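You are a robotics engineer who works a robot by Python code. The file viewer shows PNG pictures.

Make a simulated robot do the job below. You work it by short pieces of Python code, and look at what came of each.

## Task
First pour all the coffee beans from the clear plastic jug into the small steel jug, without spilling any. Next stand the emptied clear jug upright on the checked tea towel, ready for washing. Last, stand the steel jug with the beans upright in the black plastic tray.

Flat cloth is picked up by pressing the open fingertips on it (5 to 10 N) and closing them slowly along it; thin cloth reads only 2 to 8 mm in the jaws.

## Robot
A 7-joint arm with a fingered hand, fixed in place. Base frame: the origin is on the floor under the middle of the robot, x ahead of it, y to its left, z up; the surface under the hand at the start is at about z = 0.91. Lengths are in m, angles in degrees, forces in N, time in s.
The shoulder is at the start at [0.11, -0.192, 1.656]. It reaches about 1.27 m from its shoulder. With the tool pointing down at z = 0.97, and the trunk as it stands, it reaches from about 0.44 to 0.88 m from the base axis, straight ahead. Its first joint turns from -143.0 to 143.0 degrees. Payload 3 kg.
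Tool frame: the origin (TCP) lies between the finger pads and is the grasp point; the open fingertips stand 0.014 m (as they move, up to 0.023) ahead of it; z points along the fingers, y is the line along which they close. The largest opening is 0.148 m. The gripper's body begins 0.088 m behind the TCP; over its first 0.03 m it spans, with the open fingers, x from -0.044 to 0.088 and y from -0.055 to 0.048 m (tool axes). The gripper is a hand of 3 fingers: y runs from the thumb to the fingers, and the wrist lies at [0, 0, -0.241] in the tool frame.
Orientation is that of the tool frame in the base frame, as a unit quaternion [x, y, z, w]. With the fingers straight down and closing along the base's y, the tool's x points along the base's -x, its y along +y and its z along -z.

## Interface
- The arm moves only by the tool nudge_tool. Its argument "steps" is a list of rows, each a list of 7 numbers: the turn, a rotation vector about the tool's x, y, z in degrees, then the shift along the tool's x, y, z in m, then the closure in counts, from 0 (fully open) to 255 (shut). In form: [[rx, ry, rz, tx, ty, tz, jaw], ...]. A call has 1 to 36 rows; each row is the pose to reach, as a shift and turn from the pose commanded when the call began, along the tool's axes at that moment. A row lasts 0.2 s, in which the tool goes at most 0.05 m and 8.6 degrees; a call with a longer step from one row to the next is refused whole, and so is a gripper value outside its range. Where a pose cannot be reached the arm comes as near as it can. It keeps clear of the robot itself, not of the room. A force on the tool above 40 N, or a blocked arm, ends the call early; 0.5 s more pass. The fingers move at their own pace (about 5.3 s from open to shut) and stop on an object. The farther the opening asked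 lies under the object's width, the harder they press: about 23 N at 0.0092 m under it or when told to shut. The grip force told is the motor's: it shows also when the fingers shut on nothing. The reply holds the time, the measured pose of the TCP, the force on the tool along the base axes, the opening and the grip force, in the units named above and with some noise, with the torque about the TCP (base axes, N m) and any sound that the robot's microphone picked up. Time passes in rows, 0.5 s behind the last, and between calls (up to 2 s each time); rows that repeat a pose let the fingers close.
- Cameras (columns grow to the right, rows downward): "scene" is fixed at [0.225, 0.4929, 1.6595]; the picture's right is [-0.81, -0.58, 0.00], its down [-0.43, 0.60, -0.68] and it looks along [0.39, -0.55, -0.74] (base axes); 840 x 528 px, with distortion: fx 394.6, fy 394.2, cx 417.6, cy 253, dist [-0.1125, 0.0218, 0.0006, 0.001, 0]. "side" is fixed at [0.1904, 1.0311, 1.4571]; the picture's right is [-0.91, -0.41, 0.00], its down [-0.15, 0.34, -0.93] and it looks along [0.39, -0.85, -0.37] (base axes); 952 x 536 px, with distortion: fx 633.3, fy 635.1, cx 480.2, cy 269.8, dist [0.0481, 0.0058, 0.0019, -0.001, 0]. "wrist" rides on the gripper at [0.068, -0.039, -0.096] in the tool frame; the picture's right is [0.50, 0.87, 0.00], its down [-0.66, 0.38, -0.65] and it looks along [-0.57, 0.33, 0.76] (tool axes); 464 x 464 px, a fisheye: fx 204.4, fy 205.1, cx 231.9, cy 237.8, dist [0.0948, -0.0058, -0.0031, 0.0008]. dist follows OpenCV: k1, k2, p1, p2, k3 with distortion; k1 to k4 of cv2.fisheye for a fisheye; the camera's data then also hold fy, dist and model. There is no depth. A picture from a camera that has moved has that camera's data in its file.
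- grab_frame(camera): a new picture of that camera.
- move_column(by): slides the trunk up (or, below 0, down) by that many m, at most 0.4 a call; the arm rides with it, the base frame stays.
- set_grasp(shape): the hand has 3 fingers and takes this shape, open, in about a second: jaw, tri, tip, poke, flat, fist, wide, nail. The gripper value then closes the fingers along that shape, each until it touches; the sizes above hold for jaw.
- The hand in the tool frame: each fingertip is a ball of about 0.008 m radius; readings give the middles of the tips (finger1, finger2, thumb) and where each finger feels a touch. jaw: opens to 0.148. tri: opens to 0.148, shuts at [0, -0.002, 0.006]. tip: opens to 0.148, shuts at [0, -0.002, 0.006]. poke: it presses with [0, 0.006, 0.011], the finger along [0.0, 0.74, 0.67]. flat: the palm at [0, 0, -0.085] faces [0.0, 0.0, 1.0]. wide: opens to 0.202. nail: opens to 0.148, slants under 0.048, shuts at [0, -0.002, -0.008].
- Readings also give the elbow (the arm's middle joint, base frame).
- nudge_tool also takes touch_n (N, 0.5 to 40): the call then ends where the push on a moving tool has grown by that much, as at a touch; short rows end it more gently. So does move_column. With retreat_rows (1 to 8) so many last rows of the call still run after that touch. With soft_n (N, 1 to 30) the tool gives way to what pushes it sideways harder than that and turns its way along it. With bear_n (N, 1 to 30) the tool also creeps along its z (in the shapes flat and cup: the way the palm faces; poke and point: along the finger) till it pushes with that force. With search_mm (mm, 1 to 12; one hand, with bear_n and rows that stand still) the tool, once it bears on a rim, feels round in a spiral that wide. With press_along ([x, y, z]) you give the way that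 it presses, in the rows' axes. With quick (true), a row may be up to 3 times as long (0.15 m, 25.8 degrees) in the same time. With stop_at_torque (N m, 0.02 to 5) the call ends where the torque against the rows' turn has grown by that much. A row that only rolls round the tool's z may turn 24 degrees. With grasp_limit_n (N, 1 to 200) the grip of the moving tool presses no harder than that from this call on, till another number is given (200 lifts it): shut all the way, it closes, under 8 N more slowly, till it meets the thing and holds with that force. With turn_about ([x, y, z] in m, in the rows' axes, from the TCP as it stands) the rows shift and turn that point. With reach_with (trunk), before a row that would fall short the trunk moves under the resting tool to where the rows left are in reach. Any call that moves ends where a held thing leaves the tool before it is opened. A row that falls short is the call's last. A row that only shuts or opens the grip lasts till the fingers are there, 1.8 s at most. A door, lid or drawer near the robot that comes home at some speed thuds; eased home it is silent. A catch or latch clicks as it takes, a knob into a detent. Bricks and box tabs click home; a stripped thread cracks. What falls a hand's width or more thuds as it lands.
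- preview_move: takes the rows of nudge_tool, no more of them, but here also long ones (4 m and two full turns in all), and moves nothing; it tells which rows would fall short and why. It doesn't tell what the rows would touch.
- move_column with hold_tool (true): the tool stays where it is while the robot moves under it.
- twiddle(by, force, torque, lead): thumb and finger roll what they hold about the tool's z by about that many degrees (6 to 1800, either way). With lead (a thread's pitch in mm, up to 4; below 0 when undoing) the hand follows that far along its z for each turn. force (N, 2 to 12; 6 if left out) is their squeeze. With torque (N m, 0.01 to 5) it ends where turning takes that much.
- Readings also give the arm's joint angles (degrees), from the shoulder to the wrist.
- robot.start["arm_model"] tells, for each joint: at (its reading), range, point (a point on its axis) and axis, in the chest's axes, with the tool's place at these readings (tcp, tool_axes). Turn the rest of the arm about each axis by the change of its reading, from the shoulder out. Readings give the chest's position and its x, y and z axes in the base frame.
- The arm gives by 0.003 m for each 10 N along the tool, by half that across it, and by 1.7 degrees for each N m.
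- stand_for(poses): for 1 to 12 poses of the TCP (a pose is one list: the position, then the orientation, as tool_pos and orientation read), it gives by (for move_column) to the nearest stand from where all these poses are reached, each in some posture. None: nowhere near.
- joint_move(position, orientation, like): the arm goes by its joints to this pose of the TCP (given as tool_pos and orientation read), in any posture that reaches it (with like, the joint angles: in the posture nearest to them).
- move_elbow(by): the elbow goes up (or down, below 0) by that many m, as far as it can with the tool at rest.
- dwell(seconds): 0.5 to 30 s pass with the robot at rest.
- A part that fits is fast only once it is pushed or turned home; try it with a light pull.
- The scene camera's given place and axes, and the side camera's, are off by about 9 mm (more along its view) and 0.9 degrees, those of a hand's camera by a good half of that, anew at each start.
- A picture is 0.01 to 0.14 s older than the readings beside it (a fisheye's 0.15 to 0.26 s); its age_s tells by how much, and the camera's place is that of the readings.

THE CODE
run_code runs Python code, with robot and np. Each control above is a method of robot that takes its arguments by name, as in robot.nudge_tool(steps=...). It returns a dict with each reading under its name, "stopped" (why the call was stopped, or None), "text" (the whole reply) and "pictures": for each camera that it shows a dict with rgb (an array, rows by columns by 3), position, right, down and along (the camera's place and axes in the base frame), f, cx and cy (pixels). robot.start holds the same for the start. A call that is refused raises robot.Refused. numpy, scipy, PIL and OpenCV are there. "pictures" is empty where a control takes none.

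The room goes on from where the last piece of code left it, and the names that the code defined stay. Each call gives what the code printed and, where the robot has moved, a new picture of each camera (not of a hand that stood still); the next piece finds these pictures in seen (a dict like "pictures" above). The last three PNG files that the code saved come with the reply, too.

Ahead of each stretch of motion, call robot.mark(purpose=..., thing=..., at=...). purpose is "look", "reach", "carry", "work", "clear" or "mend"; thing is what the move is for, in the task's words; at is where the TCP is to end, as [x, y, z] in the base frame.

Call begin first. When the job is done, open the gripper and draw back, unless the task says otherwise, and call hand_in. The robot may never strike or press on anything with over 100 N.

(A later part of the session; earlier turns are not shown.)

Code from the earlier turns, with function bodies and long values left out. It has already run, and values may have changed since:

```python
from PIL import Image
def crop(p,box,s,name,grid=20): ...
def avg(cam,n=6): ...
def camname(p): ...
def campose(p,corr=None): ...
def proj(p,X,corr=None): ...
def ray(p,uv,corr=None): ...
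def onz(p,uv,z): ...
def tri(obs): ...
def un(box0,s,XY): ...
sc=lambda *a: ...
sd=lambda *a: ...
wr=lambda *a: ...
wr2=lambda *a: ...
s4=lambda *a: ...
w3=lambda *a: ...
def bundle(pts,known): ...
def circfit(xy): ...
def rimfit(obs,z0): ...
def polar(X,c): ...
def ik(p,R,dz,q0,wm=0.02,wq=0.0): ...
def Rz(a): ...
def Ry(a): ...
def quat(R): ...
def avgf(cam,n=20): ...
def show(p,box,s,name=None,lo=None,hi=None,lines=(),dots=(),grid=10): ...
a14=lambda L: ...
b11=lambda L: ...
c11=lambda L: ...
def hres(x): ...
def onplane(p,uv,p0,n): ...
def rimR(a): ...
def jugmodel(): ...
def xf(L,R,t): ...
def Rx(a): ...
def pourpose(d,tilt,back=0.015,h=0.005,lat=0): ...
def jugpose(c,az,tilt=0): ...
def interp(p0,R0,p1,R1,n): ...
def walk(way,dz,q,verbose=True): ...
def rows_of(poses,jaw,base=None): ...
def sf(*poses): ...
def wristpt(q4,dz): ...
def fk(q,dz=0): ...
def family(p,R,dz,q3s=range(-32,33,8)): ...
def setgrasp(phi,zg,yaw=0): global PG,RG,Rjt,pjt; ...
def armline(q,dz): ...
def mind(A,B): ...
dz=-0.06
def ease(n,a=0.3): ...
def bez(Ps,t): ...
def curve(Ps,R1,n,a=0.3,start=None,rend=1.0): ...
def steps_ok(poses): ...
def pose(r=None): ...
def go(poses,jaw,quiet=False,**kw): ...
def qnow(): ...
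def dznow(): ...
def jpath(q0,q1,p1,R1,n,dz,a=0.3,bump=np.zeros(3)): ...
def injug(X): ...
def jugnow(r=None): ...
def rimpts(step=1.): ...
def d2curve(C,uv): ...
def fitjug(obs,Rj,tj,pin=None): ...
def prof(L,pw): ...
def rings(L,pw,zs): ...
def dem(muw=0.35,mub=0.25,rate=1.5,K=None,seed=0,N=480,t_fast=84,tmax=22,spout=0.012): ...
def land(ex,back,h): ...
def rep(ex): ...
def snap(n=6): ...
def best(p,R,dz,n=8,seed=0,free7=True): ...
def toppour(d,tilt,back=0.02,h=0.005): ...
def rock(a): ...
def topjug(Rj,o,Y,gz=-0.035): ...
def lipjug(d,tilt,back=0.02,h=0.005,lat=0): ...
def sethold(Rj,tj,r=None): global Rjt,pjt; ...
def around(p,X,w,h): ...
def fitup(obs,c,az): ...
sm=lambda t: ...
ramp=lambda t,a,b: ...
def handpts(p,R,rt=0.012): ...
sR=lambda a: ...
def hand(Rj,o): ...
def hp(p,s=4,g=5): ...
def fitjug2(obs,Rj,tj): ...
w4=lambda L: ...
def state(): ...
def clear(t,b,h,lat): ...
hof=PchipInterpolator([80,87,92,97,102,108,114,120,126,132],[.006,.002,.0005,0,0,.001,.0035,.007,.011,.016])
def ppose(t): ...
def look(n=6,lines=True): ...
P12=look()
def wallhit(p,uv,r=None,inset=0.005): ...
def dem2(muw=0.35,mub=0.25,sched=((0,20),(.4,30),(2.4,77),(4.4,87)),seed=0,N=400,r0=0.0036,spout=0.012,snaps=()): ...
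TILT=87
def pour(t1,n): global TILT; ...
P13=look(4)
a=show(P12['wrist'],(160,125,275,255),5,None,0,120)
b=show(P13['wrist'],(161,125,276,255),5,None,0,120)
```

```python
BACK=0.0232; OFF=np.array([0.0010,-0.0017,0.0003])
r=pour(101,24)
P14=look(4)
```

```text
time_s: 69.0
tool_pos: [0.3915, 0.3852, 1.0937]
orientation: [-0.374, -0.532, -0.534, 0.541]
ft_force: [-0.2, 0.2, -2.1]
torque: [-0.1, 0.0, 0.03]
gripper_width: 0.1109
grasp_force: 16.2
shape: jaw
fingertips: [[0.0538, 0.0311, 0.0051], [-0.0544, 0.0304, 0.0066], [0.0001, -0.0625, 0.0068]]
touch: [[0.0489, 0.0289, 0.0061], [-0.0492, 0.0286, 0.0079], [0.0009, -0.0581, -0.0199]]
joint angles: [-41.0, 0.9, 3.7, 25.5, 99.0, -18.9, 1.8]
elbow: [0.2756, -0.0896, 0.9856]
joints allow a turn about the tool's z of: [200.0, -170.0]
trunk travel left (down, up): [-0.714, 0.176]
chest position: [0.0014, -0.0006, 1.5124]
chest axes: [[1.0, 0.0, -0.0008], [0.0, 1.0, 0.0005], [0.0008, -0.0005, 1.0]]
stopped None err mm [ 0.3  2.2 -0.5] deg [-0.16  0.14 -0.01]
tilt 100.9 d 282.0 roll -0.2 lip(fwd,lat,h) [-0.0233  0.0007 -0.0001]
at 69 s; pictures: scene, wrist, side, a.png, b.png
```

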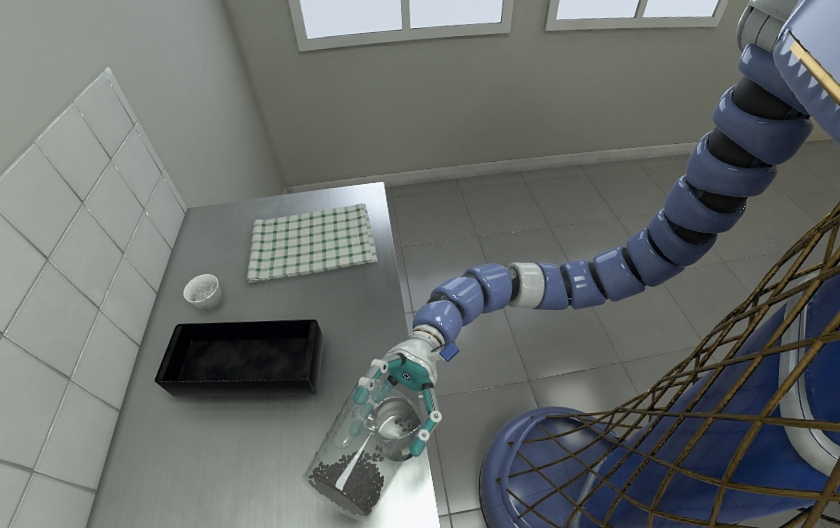

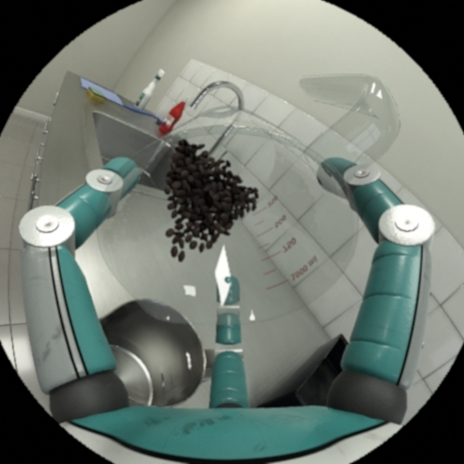

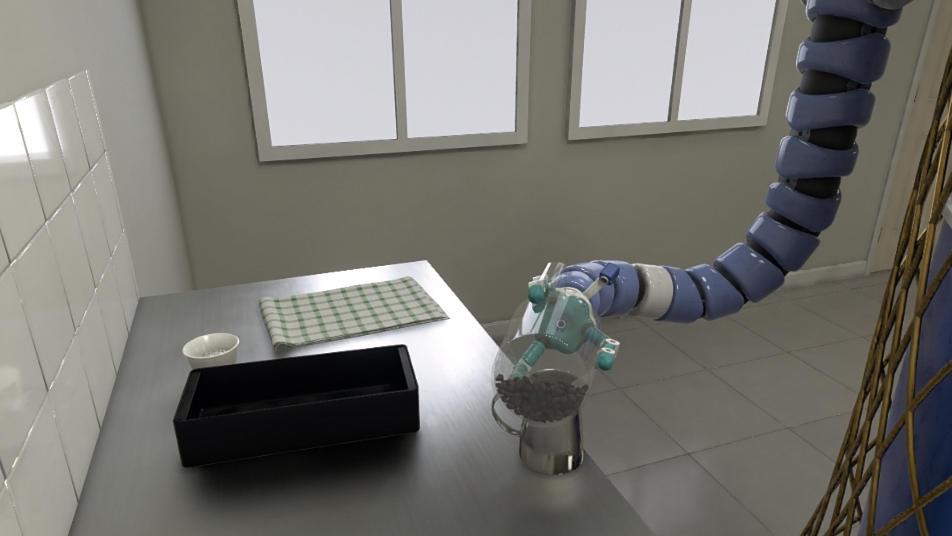

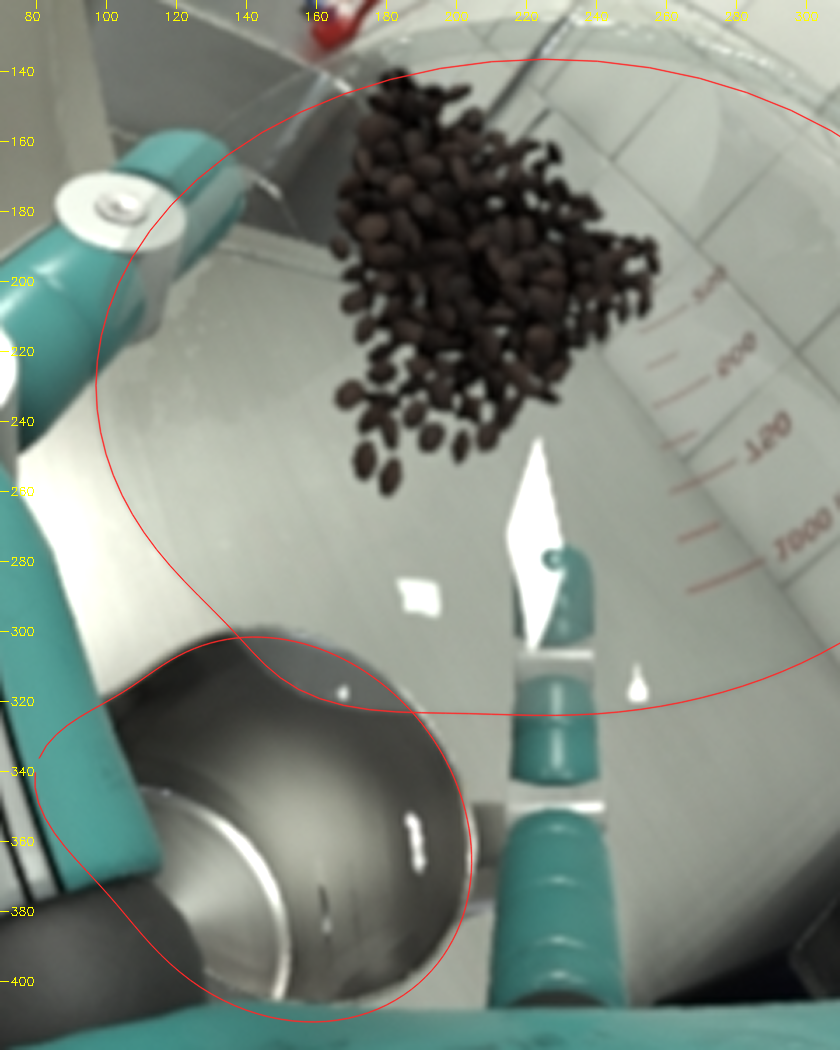

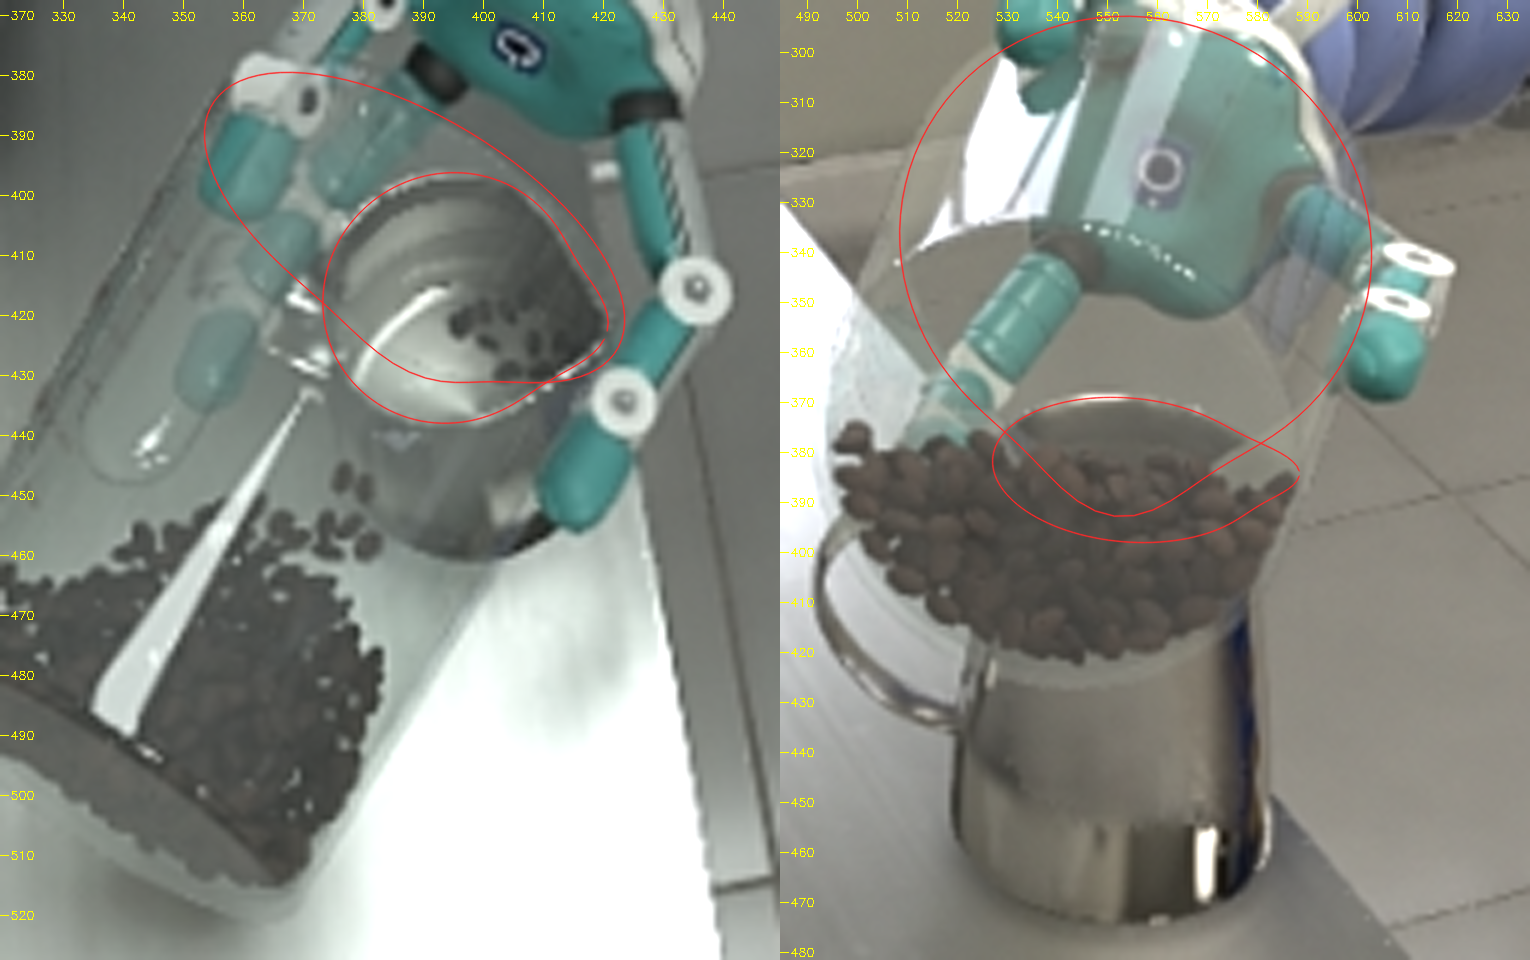

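```python
LAT=-0.001
r=pour(105,28)
P15=look(4)
```

```text
time_s: 75.2
tool_pos: [0.3908, 0.3787, 1.0939]
orientation: [-0.359, -0.509, -0.549, 0.557]
ft_force: [0.9, 0.3, -1.7]
torque: [-0.1, -0.04, -0.02]
gripper_width: 0.1109
grasp_force: 15.9
shape: jaw
fingertips: [[0.0538, 0.0311, 0.0051], [-0.0544, 0.0304, 0.0066], [0.0001, -0.0625, 0.0068]]
touch: [[0.0484, 0.029, 0.0059], [-0.0487, 0.0281, 0.0071], [-0.0004, -0.0592, -0.0196]]
joint angles: [-38.1, 0.8, 1.0, 24.6, 100.9, -20.1, -4.1]
elbow: [0.2657, -0.0858, 0.9756]
joints allow a turn about the tool's z of: [200.0, -170.0]
trunk travel left (down, up): [-0.714, 0.176]
chest position: [0.0013, -0.0006, 1.5124]
chest axes: [[1.0, 0.0, -0.0008], [0.0, 1.0, 0.0005], [0.0008, -0.0005, 1.0]]
stopped None err mm [-1.   0.9 -1.6] deg [-0.14  0.15 -0.02]
tilt 104.9 d 281.9 roll -0.2 lip(fwd,lat,h) [-0.0222 -0.0014 -0.0009]
at 75 s; pictures: scene, wrist, side, a.png, b.png
```

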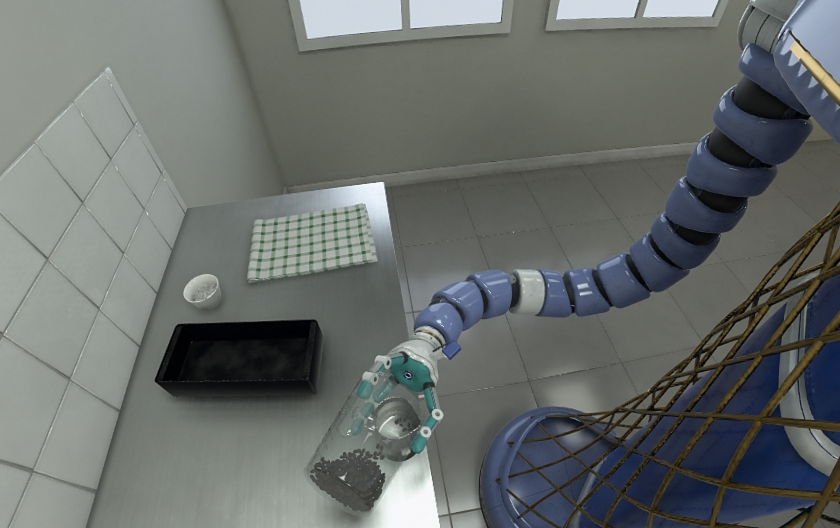

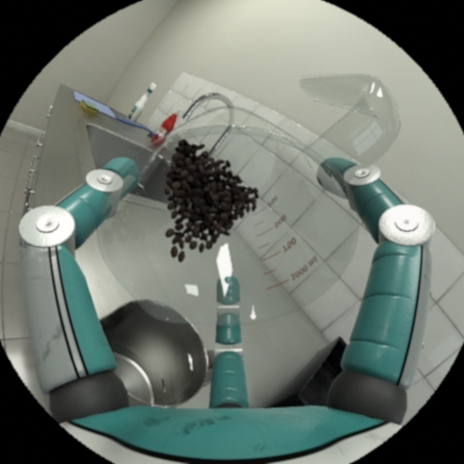

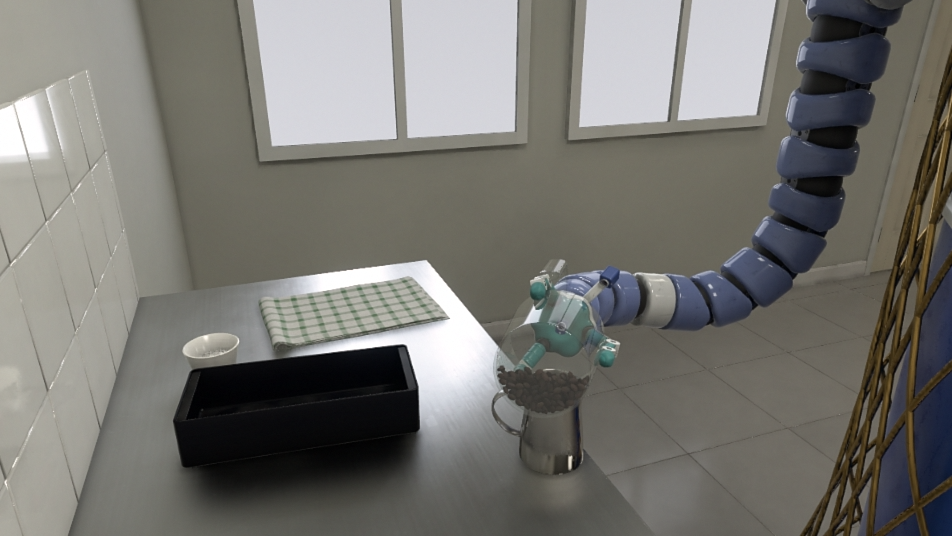

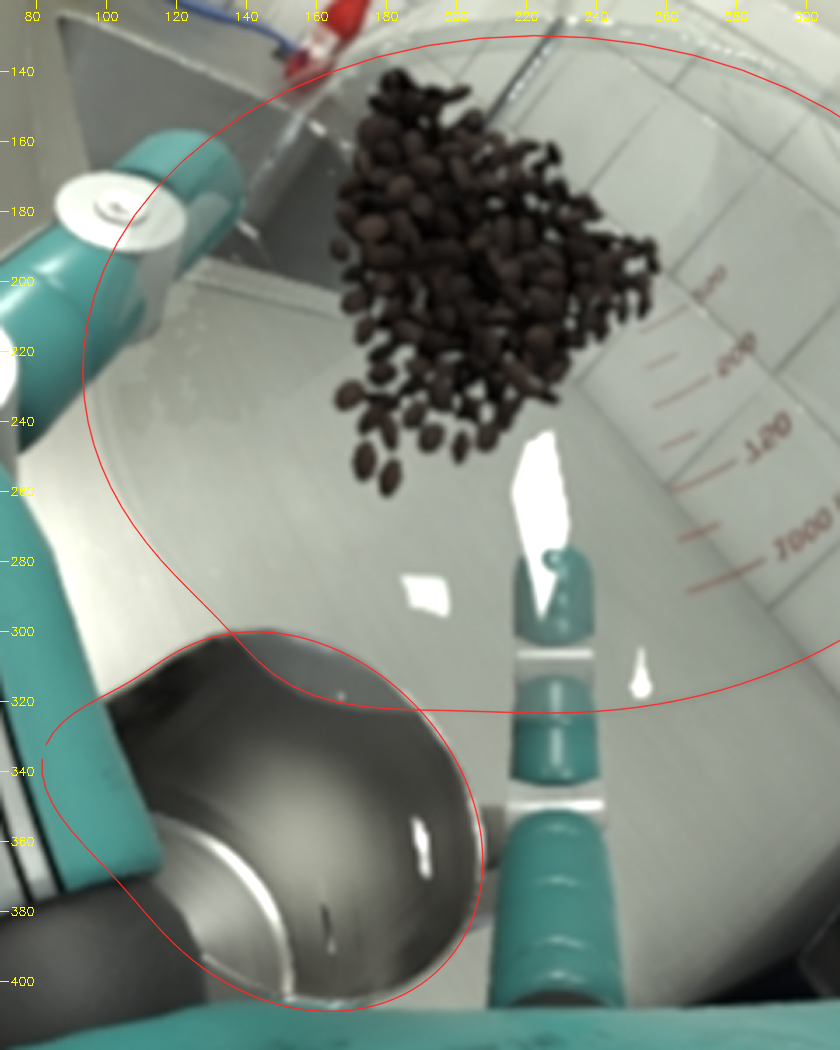

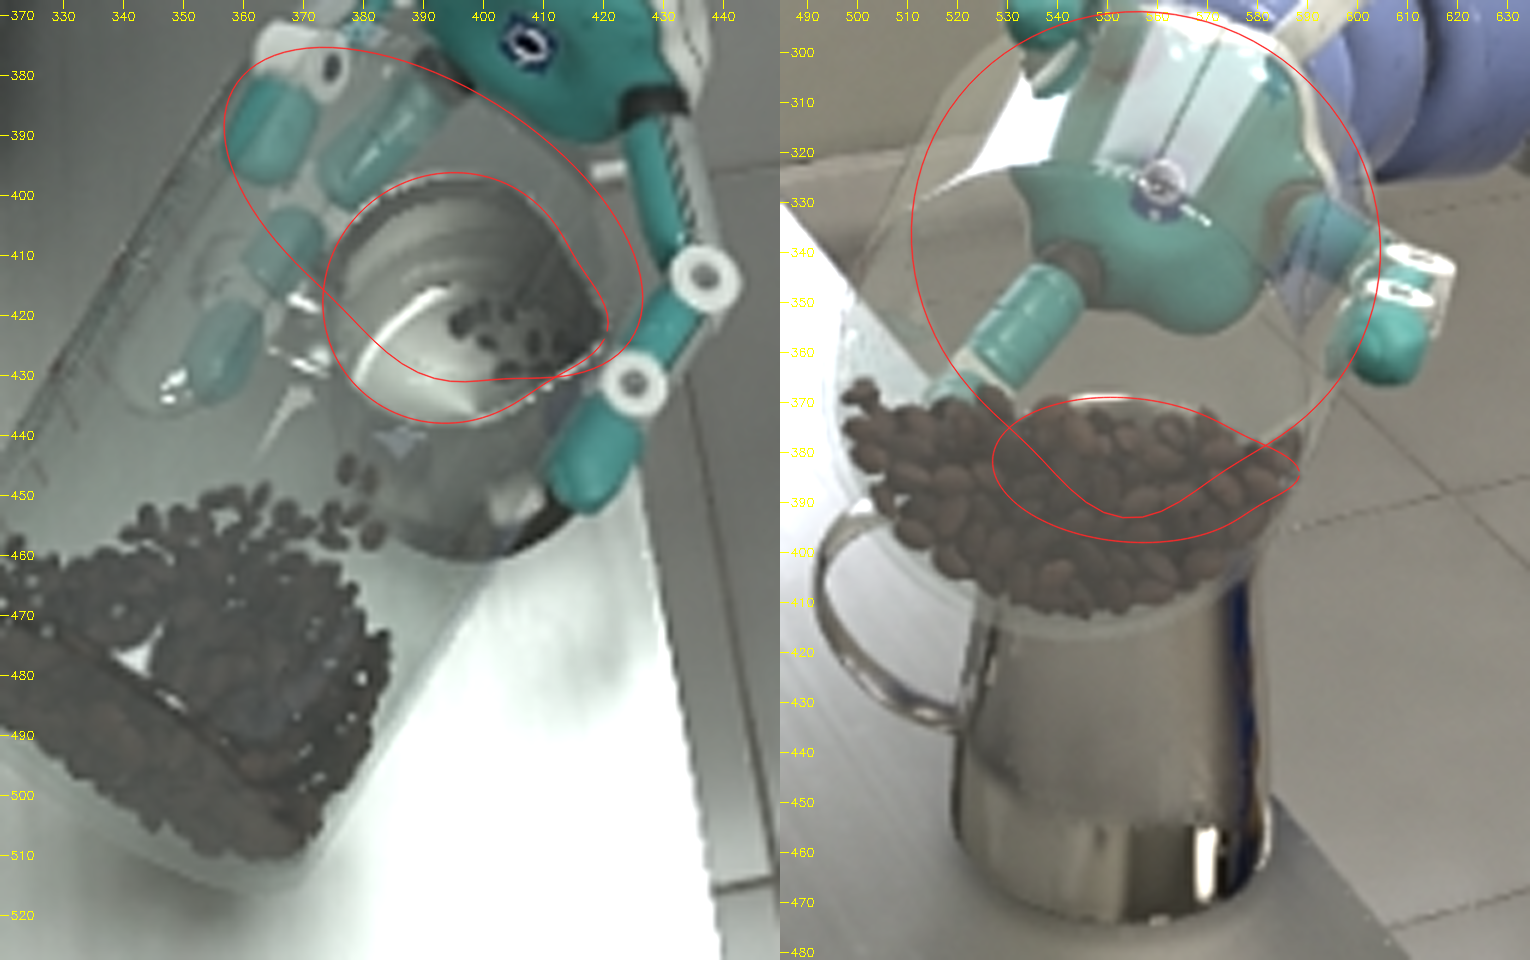

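```python
def pour(t1,n,b1=None):
    global TILT,BACK
    b0=BACK; b1=b1 or b0; path=[]
    for u in ease(n,.12):
        BACK=b0+(b1-b0)*min(1,3*u); path.append(ppose(TILT+(t1-TILT)*u))
    robot.mark(purpose='work',thing='coffee beans',at=path[-1][0].round(4).tolist())
    r=go(path,85); TILT=t1; state(); return r
OFF=np.array([0.0007,-0.0016,0.0006])
r=pour(109,26,0.0248)
P16=look(4)
```

```text
time_s: 81.0
tool_pos: [0.3913, 0.3756, 1.0968]
orientation: [-0.346, -0.487, -0.563, 0.571]
ft_force: [0.5, -0.5, -1.1]
torque: [-0.1, 0.01, 0.0]
gripper_width: 0.1109
grasp_force: 16.2
shape: jaw
fingertips: [[0.0538, 0.0311, 0.0051], [-0.0544, 0.0304, 0.0066], [0.0001, -0.0625, 0.0068]]
touch: [[0.0491, 0.0293, 0.0058], [-0.0495, 0.0277, 0.0071], [0.0007, -0.0595, -0.0197]]
joint angles: [-36.8, 0.8, -0.4, 23.9, 104.0, -20.8, -9.1]
elbow: [0.2571, -0.0789, 0.969]
joints allow a turn about the tool's z of: [200.0, -160.0]
trunk travel left (down, up): [-0.714, 0.176]
chest position: [0.0013, -0.0006, 1.5121]
chest axes: [[1.0, 0.0, -0.0008], [0.0, 1.0, 0.0005], [0.0008, -0.0005, 1.0]]
stopped None err mm [-0.9  1.2 -0.6] deg [-0.45  0.16 -0.16]
tilt 108.6 d 281.8 roll -0.2 lip(fwd,lat,h) [-0.0239 -0.0016  0.0014]
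at 82 s; pictures: scene, wrist, side, a.png, b.png
```

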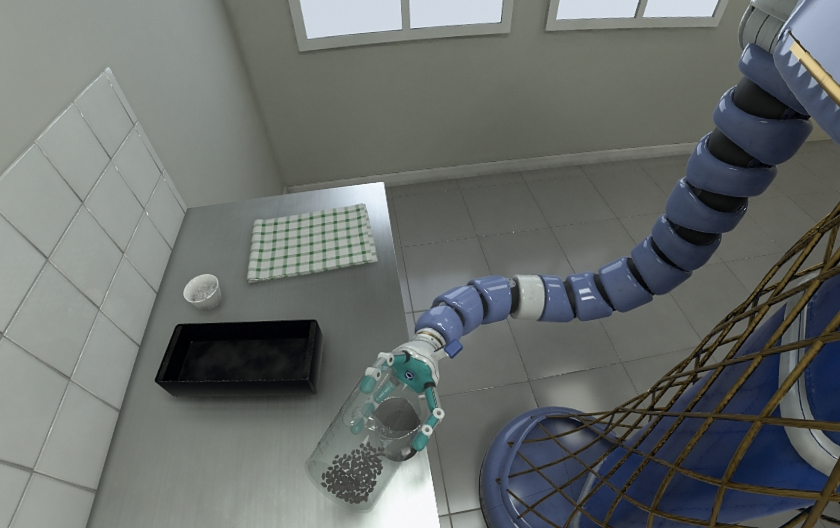

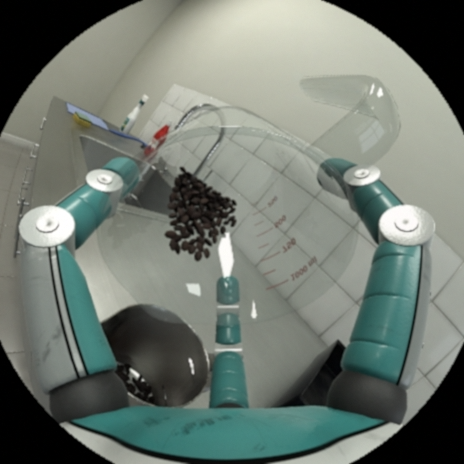

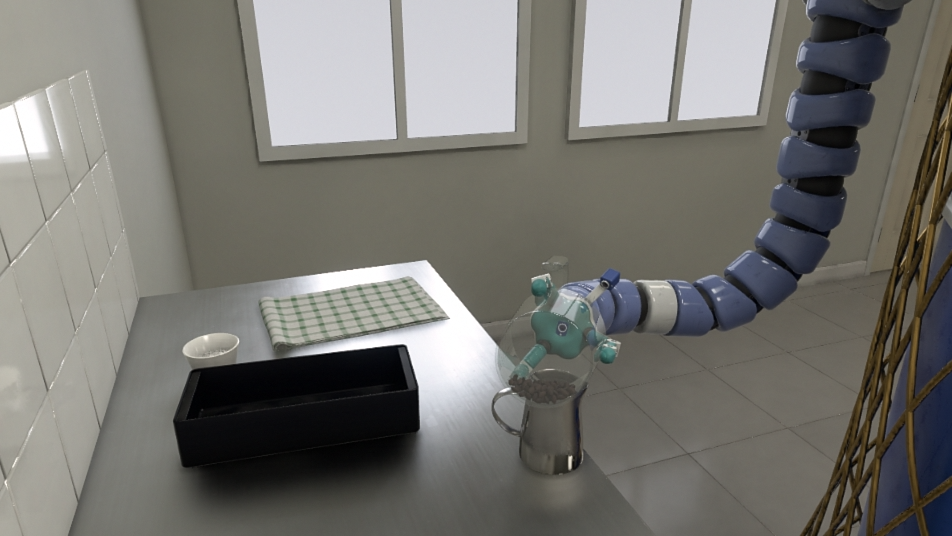

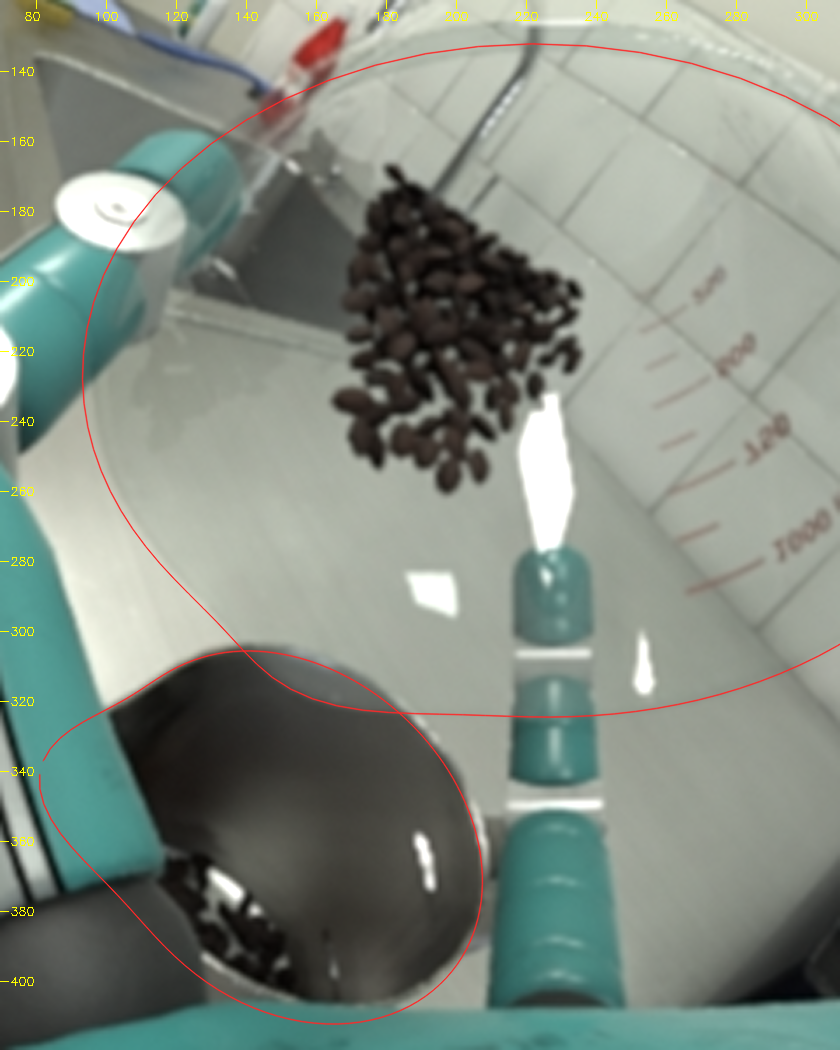

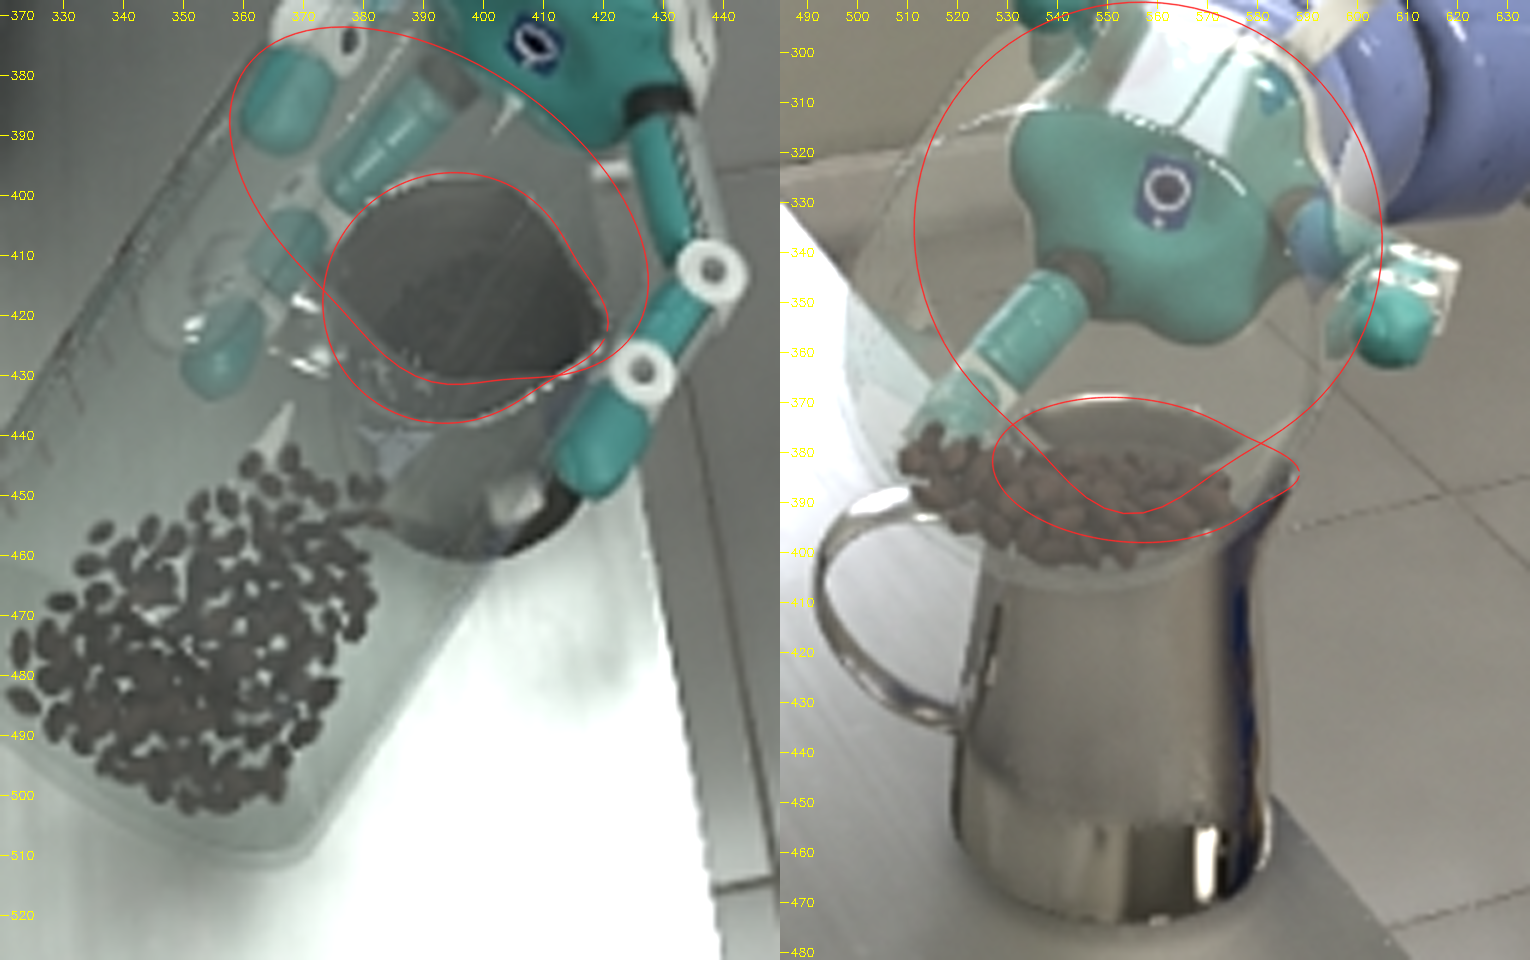

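```python
r=pour(114,32)
P17=look(4)
J=fk(qnow(),dz)[2]; print('arm beyond edge / z',np.c_[(0.672-J[6:,0]-J[6:,1])/1.414,J[6:,2]].round(3).tolist())
print([(t,np.round(np.array(clear(t,.0245,float(hof(t)),-0.0013))*1000,1).tolist()) for t in (114,118,122,126,130)])
```

```text
time_s: 88.7
tool_pos: [0.3919, 0.3693, 1.0994]
orientation: [-0.326, -0.458, -0.581, 0.589]
ft_force: [0.2, -0.3, -1.4]
torque: [-0.04, -0.04, -0.01]
gripper_width: 0.1109
grasp_force: 16.2
shape: jaw
fingertips: [[0.0538, 0.0311, 0.0051], [-0.0544, 0.0304, 0.0066], [0.0001, -0.0625, 0.0068]]
touch: [[0.0489, 0.0294, 0.0059], [-0.049, 0.0277, 0.0072], [-0.0002, -0.0586, -0.0193]]
joint angles: [-33.3, 0.8, -3.1, 22.7, 106.0, -22.5, -15.2]
elbow: [0.2452, -0.0686, 0.9622]
joints allow a turn about the tool's z of: [210.0, -150.0]
trunk travel left (down, up): [-0.714, 0.176]
chest position: [0.0012, -0.0006, 1.5121]
chest axes: [[1.0, 0.0, -0.0008], [0.0, 1.0, 0.0005], [0.0008, -0.0005, 1.0]]
stopped None err mm [-1.7  1.3 -0.4] deg [-0.44  0.03 -0.2 ]
tilt 113.6 d 281.7 roll -0.1 lip(fwd,lat,h) [-0.0242 -0.0022  0.0037]
arm beyond edge / z [[0.518, 1.115], [0.483, 1.044], [0.424, 0.991], [0.35, 0.964], [0.272, 0.969], [0.206, 0.973], [0.129, 0.988], [0.065, 1.012], [0.033, 1.035]]
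[(114, [10.0, 4.1]), (118, [11.0, 3.9]), (122, [12.3, 3.6]), (126, [14.1, 3.3]), (130, [16.5, 3.1])]
at 89 s; pictures: scene, wrist, side, a.png, b.png
```

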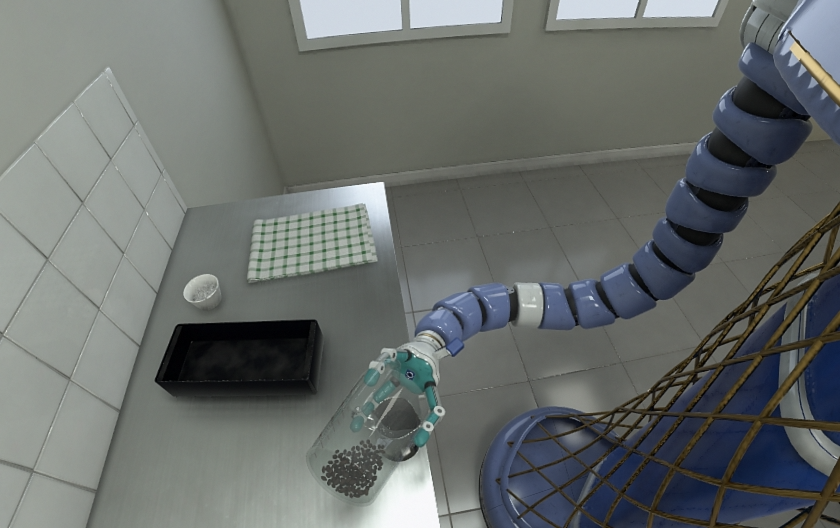

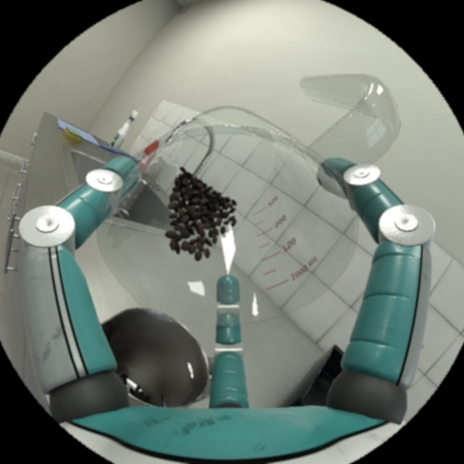

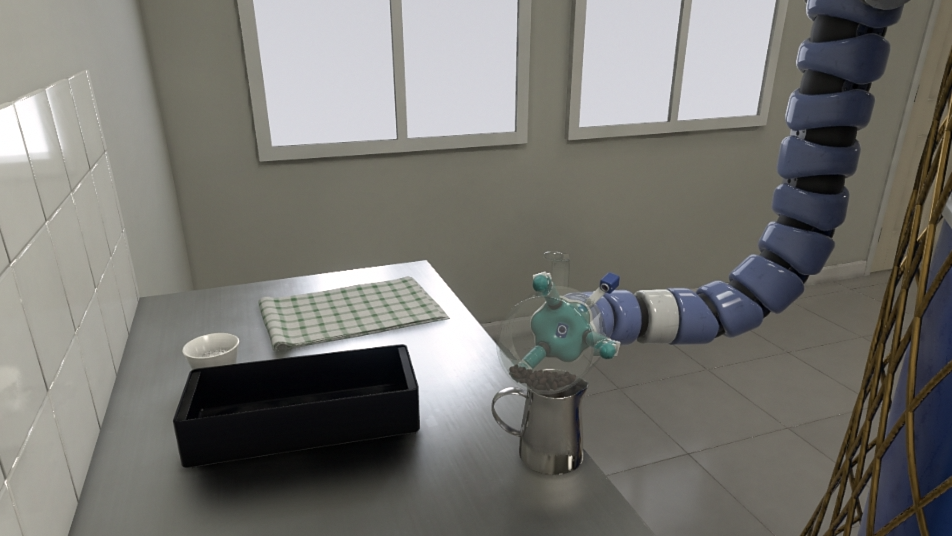

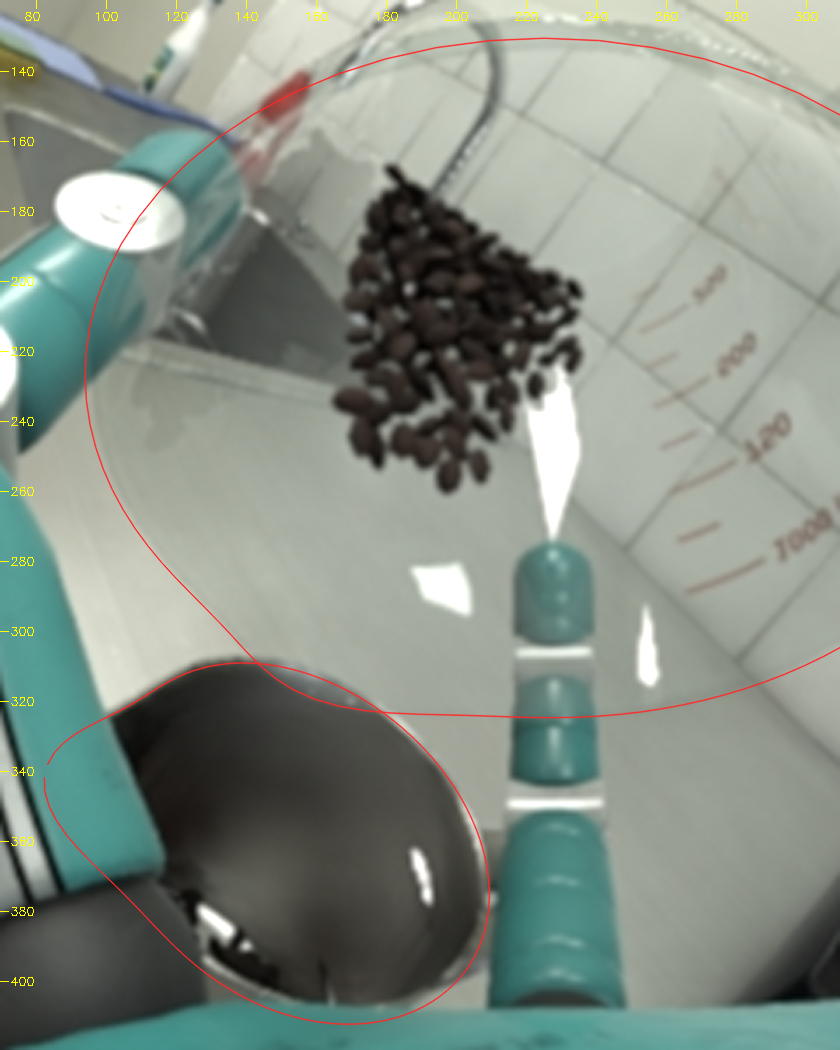

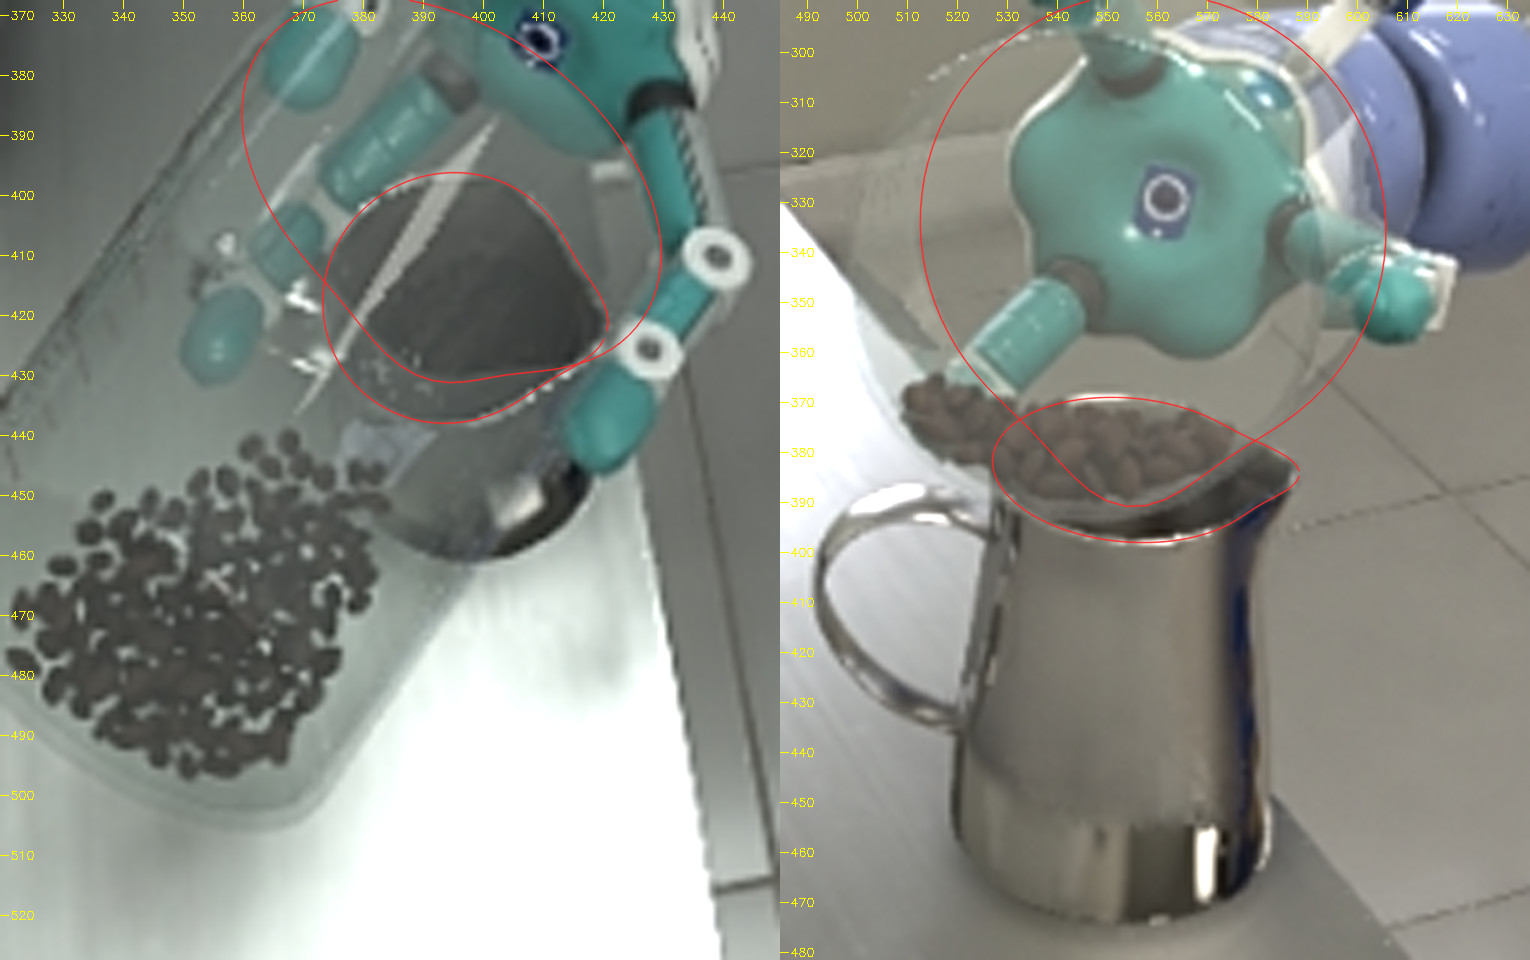

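```python
LAT=0.0
r=pour(120,34)
P18=look(4)
```

```text
time_s: 96.2
tool_pos: [0.395, 0.3623, 1.1024]
orientation: [-0.301, -0.418, -0.602, 0.611]
ft_force: [-0.5, 0.2, -1.4]
torque: [-0.06, -0.02, 0.03]
gripper_width: 0.1109
grasp_force: 16.3
shape: jaw
fingertips: [[0.0538, 0.0311, 0.0051], [-0.0544, 0.0304, 0.0066], [0.0001, -0.0625, 0.0068]]
touch: [[0.0484, 0.0284, 0.0058], [-0.0486, 0.0273, 0.0076], [0.0, -0.0591, -0.0203]]
joint angles: [-29.0, 0.9, -6.0, 21.0, 108.5, -24.6, -21.7]
elbow: [0.2319, -0.0532, 0.9593]
joints allow a turn about the tool's z of: [210.0, -150.0]
trunk travel left (down, up): [-0.714, 0.176]
chest position: [0.0012, -0.0006, 1.5121]
chest axes: [[1.0, 0.0, -0.0007], [0.0, 1.0, 0.0005], [0.0007, -0.0005, 1.0]]
stopped None err mm [-1.2  1.8 -0.5] deg [-0.04  0.22 -0.32]
tilt 120.0 d 281.6 roll -0.2 lip(fwd,lat,h) [-0.0251 -0.0007  0.0071]
at 96 s; pictures: scene, wrist, side, a.png, b.png
```

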